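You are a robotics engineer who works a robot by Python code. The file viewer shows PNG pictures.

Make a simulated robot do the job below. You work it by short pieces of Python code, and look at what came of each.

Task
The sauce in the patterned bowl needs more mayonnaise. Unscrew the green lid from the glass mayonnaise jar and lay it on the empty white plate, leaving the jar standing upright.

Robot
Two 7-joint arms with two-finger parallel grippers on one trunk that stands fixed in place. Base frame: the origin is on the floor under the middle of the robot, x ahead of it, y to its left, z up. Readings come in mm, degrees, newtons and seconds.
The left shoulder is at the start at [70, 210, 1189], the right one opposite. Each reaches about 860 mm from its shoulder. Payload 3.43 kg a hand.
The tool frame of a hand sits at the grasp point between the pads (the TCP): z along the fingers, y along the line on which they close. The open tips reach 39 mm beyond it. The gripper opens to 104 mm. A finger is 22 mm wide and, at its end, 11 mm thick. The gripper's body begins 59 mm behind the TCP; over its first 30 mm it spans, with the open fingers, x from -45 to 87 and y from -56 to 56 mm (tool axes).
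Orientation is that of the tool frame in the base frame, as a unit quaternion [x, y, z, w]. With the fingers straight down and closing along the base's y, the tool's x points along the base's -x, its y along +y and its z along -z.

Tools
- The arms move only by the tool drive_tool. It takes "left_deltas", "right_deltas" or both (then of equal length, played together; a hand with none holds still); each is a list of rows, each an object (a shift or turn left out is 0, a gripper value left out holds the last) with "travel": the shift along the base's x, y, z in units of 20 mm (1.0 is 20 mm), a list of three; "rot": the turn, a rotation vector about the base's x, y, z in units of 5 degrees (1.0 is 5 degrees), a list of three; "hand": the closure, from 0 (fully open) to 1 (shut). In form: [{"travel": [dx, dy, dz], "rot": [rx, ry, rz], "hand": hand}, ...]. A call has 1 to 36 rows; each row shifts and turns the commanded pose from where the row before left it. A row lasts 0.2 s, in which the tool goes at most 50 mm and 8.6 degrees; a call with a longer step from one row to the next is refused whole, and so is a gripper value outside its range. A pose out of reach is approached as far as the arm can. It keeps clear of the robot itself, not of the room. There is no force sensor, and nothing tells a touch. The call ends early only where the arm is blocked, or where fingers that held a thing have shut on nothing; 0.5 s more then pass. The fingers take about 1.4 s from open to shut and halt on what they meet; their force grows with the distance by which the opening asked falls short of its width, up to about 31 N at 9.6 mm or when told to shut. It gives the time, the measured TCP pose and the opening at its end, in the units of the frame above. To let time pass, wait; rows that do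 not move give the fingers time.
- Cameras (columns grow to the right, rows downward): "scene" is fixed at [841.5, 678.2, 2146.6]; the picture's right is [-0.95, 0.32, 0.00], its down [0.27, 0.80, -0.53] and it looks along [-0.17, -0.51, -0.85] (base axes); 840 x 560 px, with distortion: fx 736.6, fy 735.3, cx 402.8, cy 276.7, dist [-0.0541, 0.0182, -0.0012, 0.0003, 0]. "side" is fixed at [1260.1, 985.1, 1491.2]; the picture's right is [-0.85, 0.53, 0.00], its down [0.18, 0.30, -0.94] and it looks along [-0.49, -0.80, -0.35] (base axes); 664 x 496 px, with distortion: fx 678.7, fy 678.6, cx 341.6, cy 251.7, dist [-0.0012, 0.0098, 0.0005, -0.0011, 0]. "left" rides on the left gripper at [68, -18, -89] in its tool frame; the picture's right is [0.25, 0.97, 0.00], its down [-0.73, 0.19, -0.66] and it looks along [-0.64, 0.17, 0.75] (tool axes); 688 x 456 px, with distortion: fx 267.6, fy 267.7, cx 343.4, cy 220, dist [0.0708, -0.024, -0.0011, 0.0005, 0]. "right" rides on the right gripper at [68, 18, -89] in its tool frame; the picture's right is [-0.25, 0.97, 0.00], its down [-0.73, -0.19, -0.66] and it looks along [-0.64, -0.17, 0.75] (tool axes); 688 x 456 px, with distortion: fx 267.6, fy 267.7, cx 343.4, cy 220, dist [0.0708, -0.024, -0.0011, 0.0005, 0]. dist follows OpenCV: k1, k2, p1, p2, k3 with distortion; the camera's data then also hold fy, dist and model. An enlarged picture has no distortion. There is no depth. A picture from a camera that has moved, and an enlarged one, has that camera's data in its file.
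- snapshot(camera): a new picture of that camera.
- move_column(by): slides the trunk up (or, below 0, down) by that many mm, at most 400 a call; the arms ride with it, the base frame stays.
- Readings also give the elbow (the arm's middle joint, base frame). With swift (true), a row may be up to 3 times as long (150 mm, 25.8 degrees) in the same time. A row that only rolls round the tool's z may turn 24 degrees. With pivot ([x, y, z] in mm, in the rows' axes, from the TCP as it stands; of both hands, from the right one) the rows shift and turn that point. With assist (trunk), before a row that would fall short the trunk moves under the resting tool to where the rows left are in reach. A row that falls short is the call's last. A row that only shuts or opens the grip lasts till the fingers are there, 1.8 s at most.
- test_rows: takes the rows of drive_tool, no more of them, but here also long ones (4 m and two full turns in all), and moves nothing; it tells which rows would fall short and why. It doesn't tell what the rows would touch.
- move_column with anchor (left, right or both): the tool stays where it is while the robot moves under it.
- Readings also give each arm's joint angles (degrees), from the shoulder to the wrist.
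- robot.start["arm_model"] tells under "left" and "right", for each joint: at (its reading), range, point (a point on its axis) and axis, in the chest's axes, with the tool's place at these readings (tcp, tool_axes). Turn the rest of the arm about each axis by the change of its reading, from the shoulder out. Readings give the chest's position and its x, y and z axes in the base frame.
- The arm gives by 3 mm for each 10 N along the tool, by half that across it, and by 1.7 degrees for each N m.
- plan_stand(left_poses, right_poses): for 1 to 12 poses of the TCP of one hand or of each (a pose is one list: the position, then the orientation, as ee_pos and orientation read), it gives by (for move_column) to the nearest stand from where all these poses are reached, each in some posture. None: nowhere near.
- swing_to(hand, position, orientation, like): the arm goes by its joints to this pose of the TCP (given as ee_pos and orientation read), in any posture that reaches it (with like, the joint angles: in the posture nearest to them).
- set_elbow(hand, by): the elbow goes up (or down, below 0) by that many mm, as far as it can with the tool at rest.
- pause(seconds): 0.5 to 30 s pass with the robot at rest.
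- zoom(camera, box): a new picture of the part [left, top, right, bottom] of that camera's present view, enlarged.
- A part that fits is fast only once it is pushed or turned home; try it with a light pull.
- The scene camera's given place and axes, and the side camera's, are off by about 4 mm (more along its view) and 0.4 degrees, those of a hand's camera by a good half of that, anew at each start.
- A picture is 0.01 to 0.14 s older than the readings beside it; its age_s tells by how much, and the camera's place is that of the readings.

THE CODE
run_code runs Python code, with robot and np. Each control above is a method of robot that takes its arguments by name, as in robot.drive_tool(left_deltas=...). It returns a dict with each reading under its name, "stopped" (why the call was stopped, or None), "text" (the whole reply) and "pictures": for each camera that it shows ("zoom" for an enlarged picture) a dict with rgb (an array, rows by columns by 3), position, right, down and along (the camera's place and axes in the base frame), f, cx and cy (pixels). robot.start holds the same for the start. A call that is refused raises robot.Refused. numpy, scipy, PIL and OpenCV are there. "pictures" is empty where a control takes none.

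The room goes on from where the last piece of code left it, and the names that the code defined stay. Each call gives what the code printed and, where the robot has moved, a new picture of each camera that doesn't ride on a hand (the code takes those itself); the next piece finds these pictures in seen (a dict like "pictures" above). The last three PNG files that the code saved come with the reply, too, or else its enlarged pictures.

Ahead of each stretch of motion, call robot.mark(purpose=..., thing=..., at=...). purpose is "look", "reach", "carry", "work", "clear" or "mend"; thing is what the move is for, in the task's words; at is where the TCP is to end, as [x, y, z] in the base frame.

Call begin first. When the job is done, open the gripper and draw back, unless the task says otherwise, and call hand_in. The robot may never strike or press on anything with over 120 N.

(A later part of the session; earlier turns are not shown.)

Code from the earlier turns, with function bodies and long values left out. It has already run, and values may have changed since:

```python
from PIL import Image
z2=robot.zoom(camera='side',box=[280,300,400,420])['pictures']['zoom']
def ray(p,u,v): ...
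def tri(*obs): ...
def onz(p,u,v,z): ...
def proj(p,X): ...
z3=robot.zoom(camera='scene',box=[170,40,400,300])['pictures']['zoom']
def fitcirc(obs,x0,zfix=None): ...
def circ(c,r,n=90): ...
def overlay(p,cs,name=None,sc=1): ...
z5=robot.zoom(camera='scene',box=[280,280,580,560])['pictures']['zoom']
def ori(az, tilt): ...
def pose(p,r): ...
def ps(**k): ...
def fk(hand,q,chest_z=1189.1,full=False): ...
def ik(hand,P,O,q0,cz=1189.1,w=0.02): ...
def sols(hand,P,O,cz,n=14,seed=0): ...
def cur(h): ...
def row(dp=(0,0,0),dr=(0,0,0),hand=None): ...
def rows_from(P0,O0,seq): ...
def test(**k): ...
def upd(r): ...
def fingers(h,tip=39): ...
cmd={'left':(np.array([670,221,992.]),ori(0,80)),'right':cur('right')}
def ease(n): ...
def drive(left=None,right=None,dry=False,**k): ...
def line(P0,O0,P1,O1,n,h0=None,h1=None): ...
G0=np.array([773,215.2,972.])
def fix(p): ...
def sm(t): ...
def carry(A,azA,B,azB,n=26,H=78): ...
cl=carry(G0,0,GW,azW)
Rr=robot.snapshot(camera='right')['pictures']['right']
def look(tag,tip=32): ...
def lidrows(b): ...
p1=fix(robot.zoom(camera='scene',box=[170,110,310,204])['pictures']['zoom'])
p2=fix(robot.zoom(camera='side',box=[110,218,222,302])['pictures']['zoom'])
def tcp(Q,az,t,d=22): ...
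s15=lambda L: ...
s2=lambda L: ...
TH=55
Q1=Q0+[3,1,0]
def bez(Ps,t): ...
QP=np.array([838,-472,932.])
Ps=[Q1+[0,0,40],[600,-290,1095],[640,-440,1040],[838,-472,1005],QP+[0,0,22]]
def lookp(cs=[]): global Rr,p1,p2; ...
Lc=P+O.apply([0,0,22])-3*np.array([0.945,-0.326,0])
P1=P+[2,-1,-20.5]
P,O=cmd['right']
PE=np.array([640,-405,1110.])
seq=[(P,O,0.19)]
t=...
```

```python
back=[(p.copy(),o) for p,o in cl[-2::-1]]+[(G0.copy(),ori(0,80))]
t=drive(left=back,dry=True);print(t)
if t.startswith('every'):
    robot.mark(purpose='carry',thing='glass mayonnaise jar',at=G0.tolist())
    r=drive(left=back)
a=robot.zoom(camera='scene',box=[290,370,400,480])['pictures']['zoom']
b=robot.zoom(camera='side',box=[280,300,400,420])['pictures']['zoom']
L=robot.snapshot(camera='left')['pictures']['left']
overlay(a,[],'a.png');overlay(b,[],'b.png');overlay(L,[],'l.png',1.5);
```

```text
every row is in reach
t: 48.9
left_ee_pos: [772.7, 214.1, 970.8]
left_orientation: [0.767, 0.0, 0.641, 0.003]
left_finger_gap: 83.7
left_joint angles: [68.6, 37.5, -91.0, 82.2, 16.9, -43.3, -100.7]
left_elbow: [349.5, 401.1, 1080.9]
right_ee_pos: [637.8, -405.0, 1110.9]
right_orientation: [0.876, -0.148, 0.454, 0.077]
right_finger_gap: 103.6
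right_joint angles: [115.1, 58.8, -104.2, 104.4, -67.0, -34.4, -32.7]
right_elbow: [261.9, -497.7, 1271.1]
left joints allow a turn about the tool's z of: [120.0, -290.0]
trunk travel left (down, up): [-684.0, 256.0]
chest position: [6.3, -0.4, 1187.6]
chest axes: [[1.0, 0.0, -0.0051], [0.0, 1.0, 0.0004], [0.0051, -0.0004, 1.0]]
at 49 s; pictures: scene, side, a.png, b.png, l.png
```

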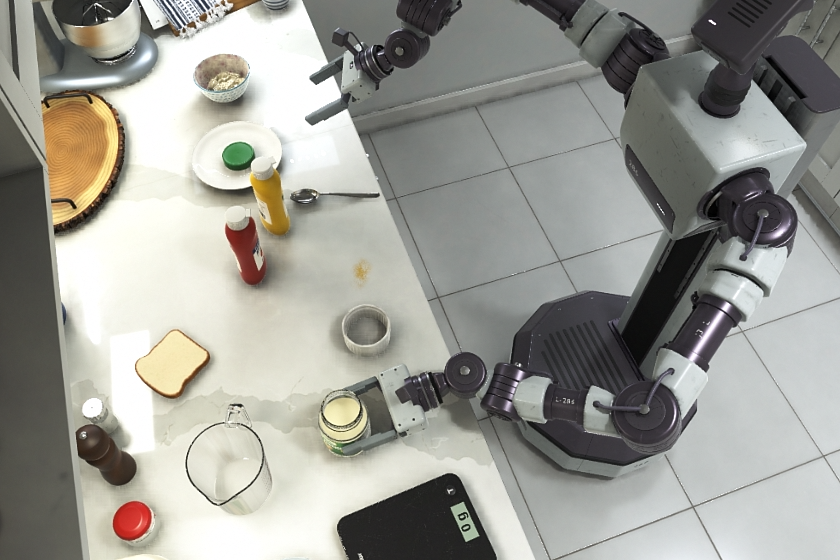

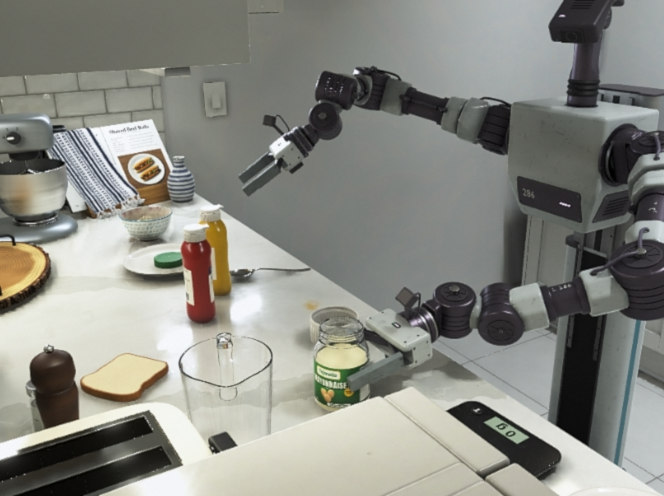

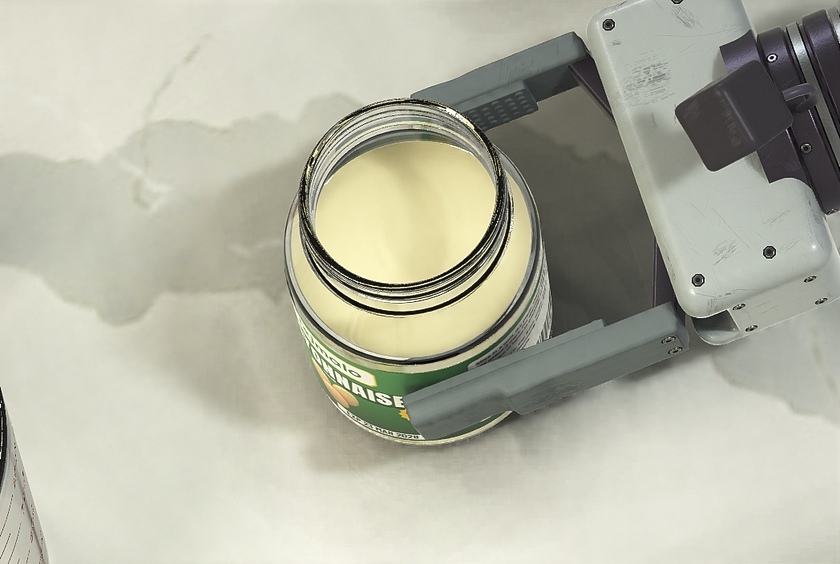

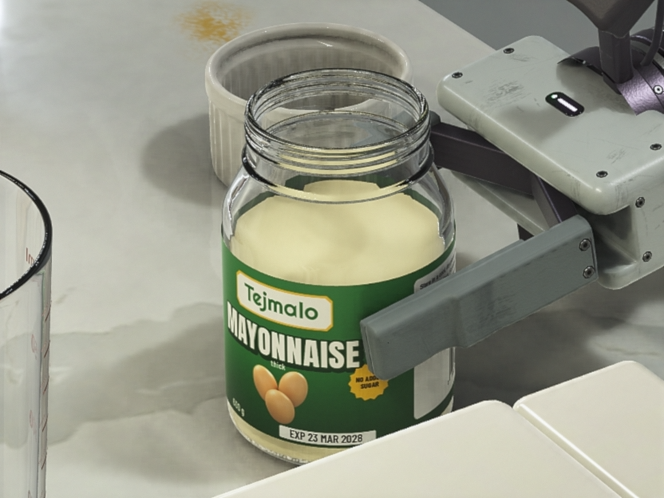

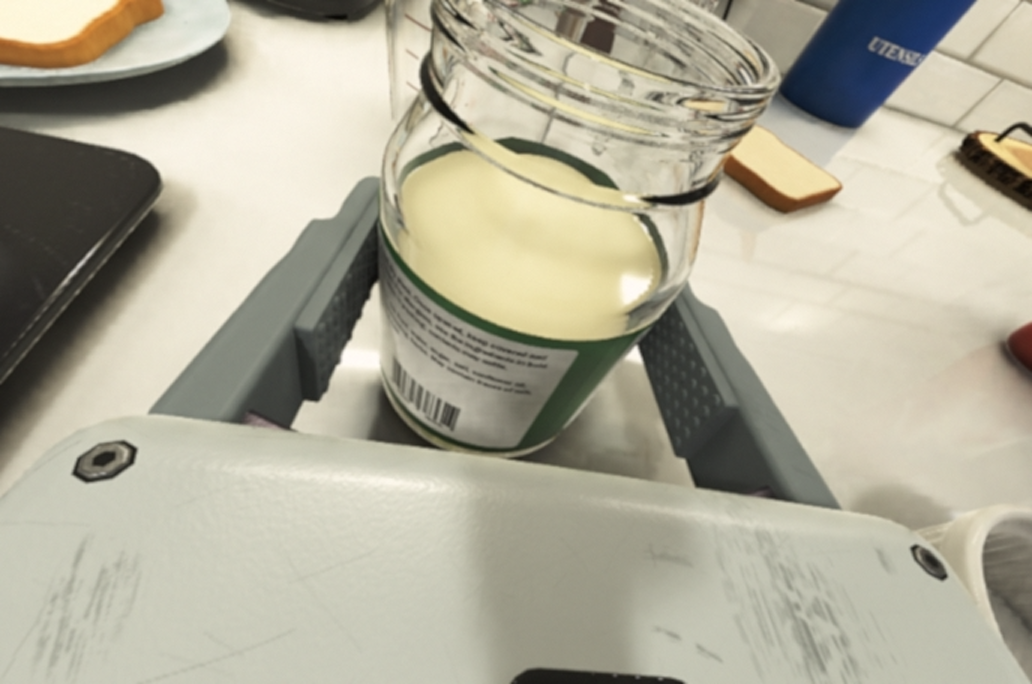

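```python
P,O=cmd['left'];PE=np.array([630,225,1060.])
robot.mark(purpose='clear',thing='glass mayonnaise jar',at=PE.tolist())
seq=[(P,O,0.0)]+[(bez([P,P+[-105,0,18],PE],t),O) for t in ease(9)]
r=drive(left=seq)
e5=robot.zoom(camera='scene',box=[280,280,580,560])['pictures']['zoom']
e3=robot.zoom(camera='scene',box=[170,40,400,300])['pictures']['zoom']
e2=robot.zoom(camera='side',box=[280,300,400,420])['pictures']['zoom']
Image.fromarray(np.hstack([z5['rgb'],e5['rgb']])).save('a.png')
Image.fromarray(np.hstack([z3['rgb'],e3['rgb']])).save('b.png')
Image.fromarray(np.hstack([z2['rgb'],e2['rgb']])).save('l.png')
```

```text
t: 52.1
left_ee_pos: [632.0, 224.6, 1060.6]
left_orientation: [0.766, -0.003, 0.643, 0.0]
left_finger_gap: 103.9
left_joint angles: [72.9, 55.3, -92.0, 122.1, 21.6, -65.2, -108.9]
left_elbow: [285.3, 483.2, 1122.3]
right_ee_pos: [637.6, -404.7, 1111.0]
right_orientation: [0.876, -0.147, 0.454, 0.076]
right_finger_gap: 103.6
right_joint angles: [114.9, 58.7, -104.3, 104.2, -66.7, -34.4, -32.9]
right_elbow: [263.7, -497.6, 1273.0]
left joints allow a turn about the tool's z of: [90.0, -350.0]
trunk travel left (down, up): [-684.0, 256.0]
chest position: [4.6, -1.0, 1190.0]
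chest axes: [[1.0, 0.0, -0.0038], [0.0, 1.0, 0.0003], [0.0038, -0.0003, 1.0]]
at 52 s; pictures: scene, side, a.png, b.png, l.png
```

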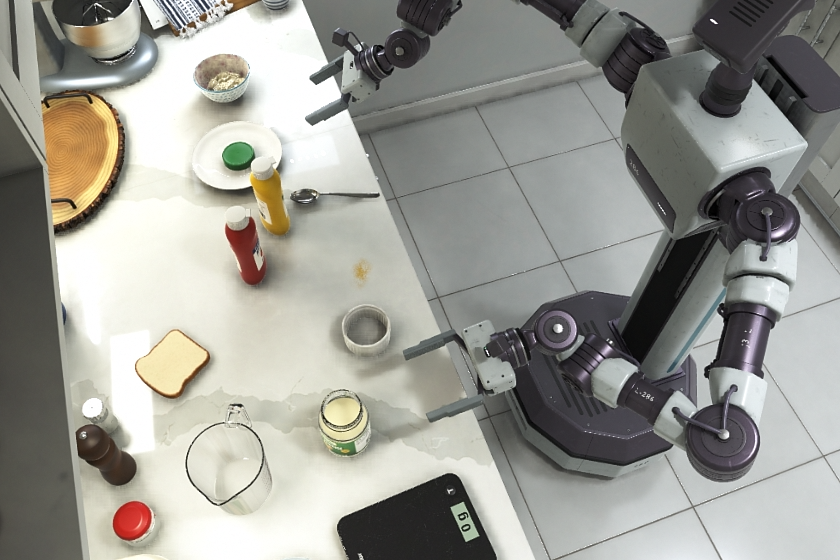

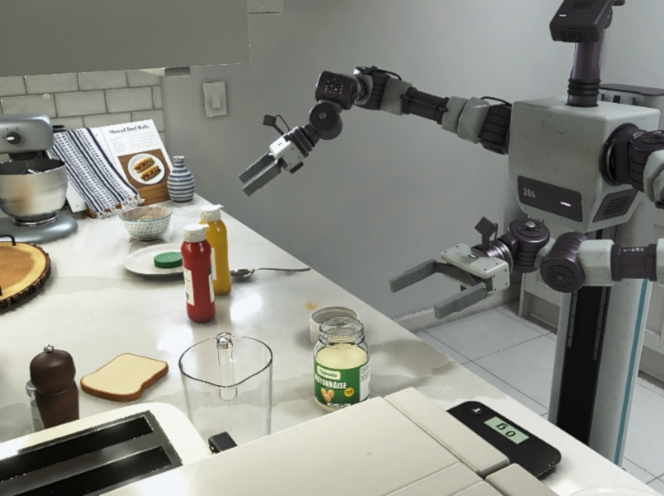

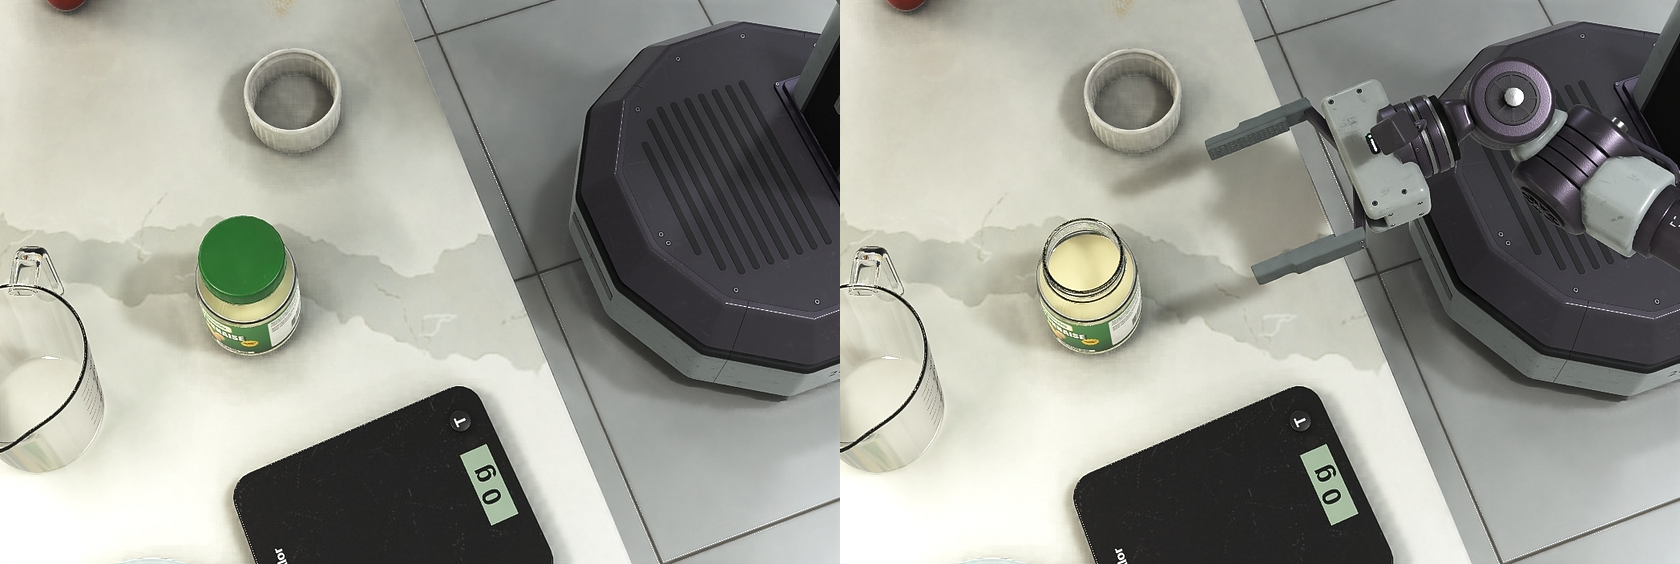

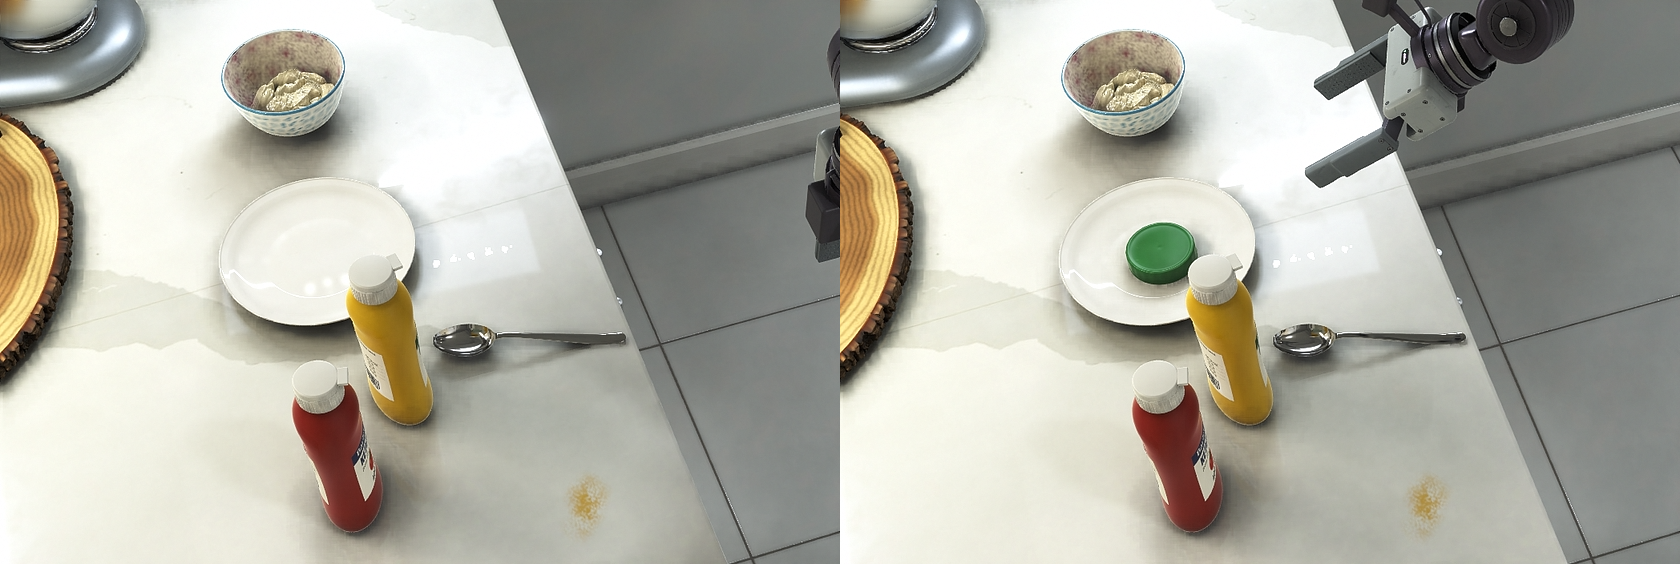

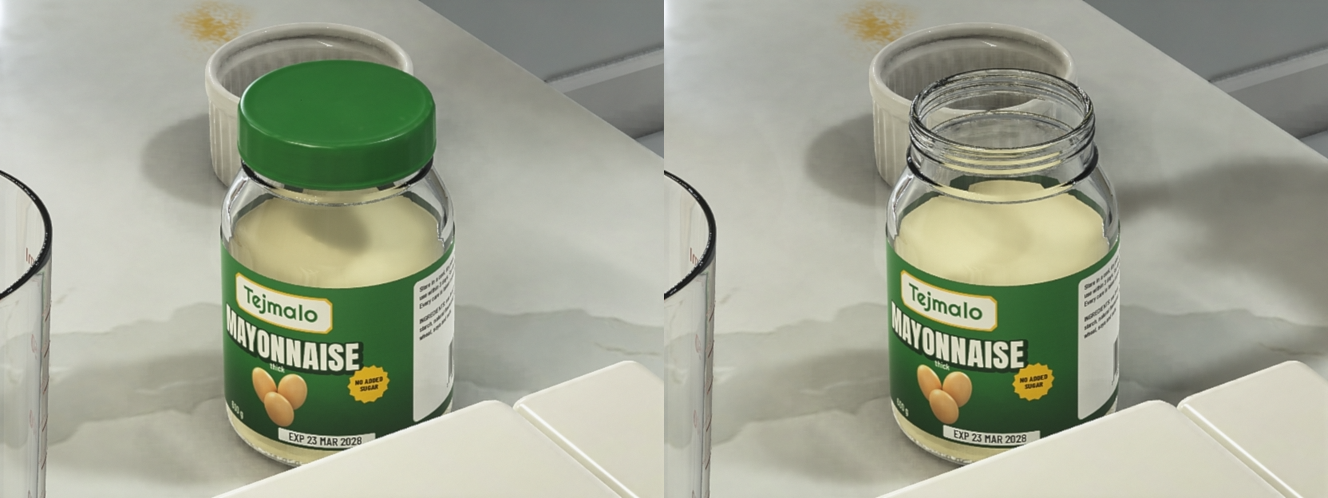

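Request:
hand_in()

```text
Handed in.
```

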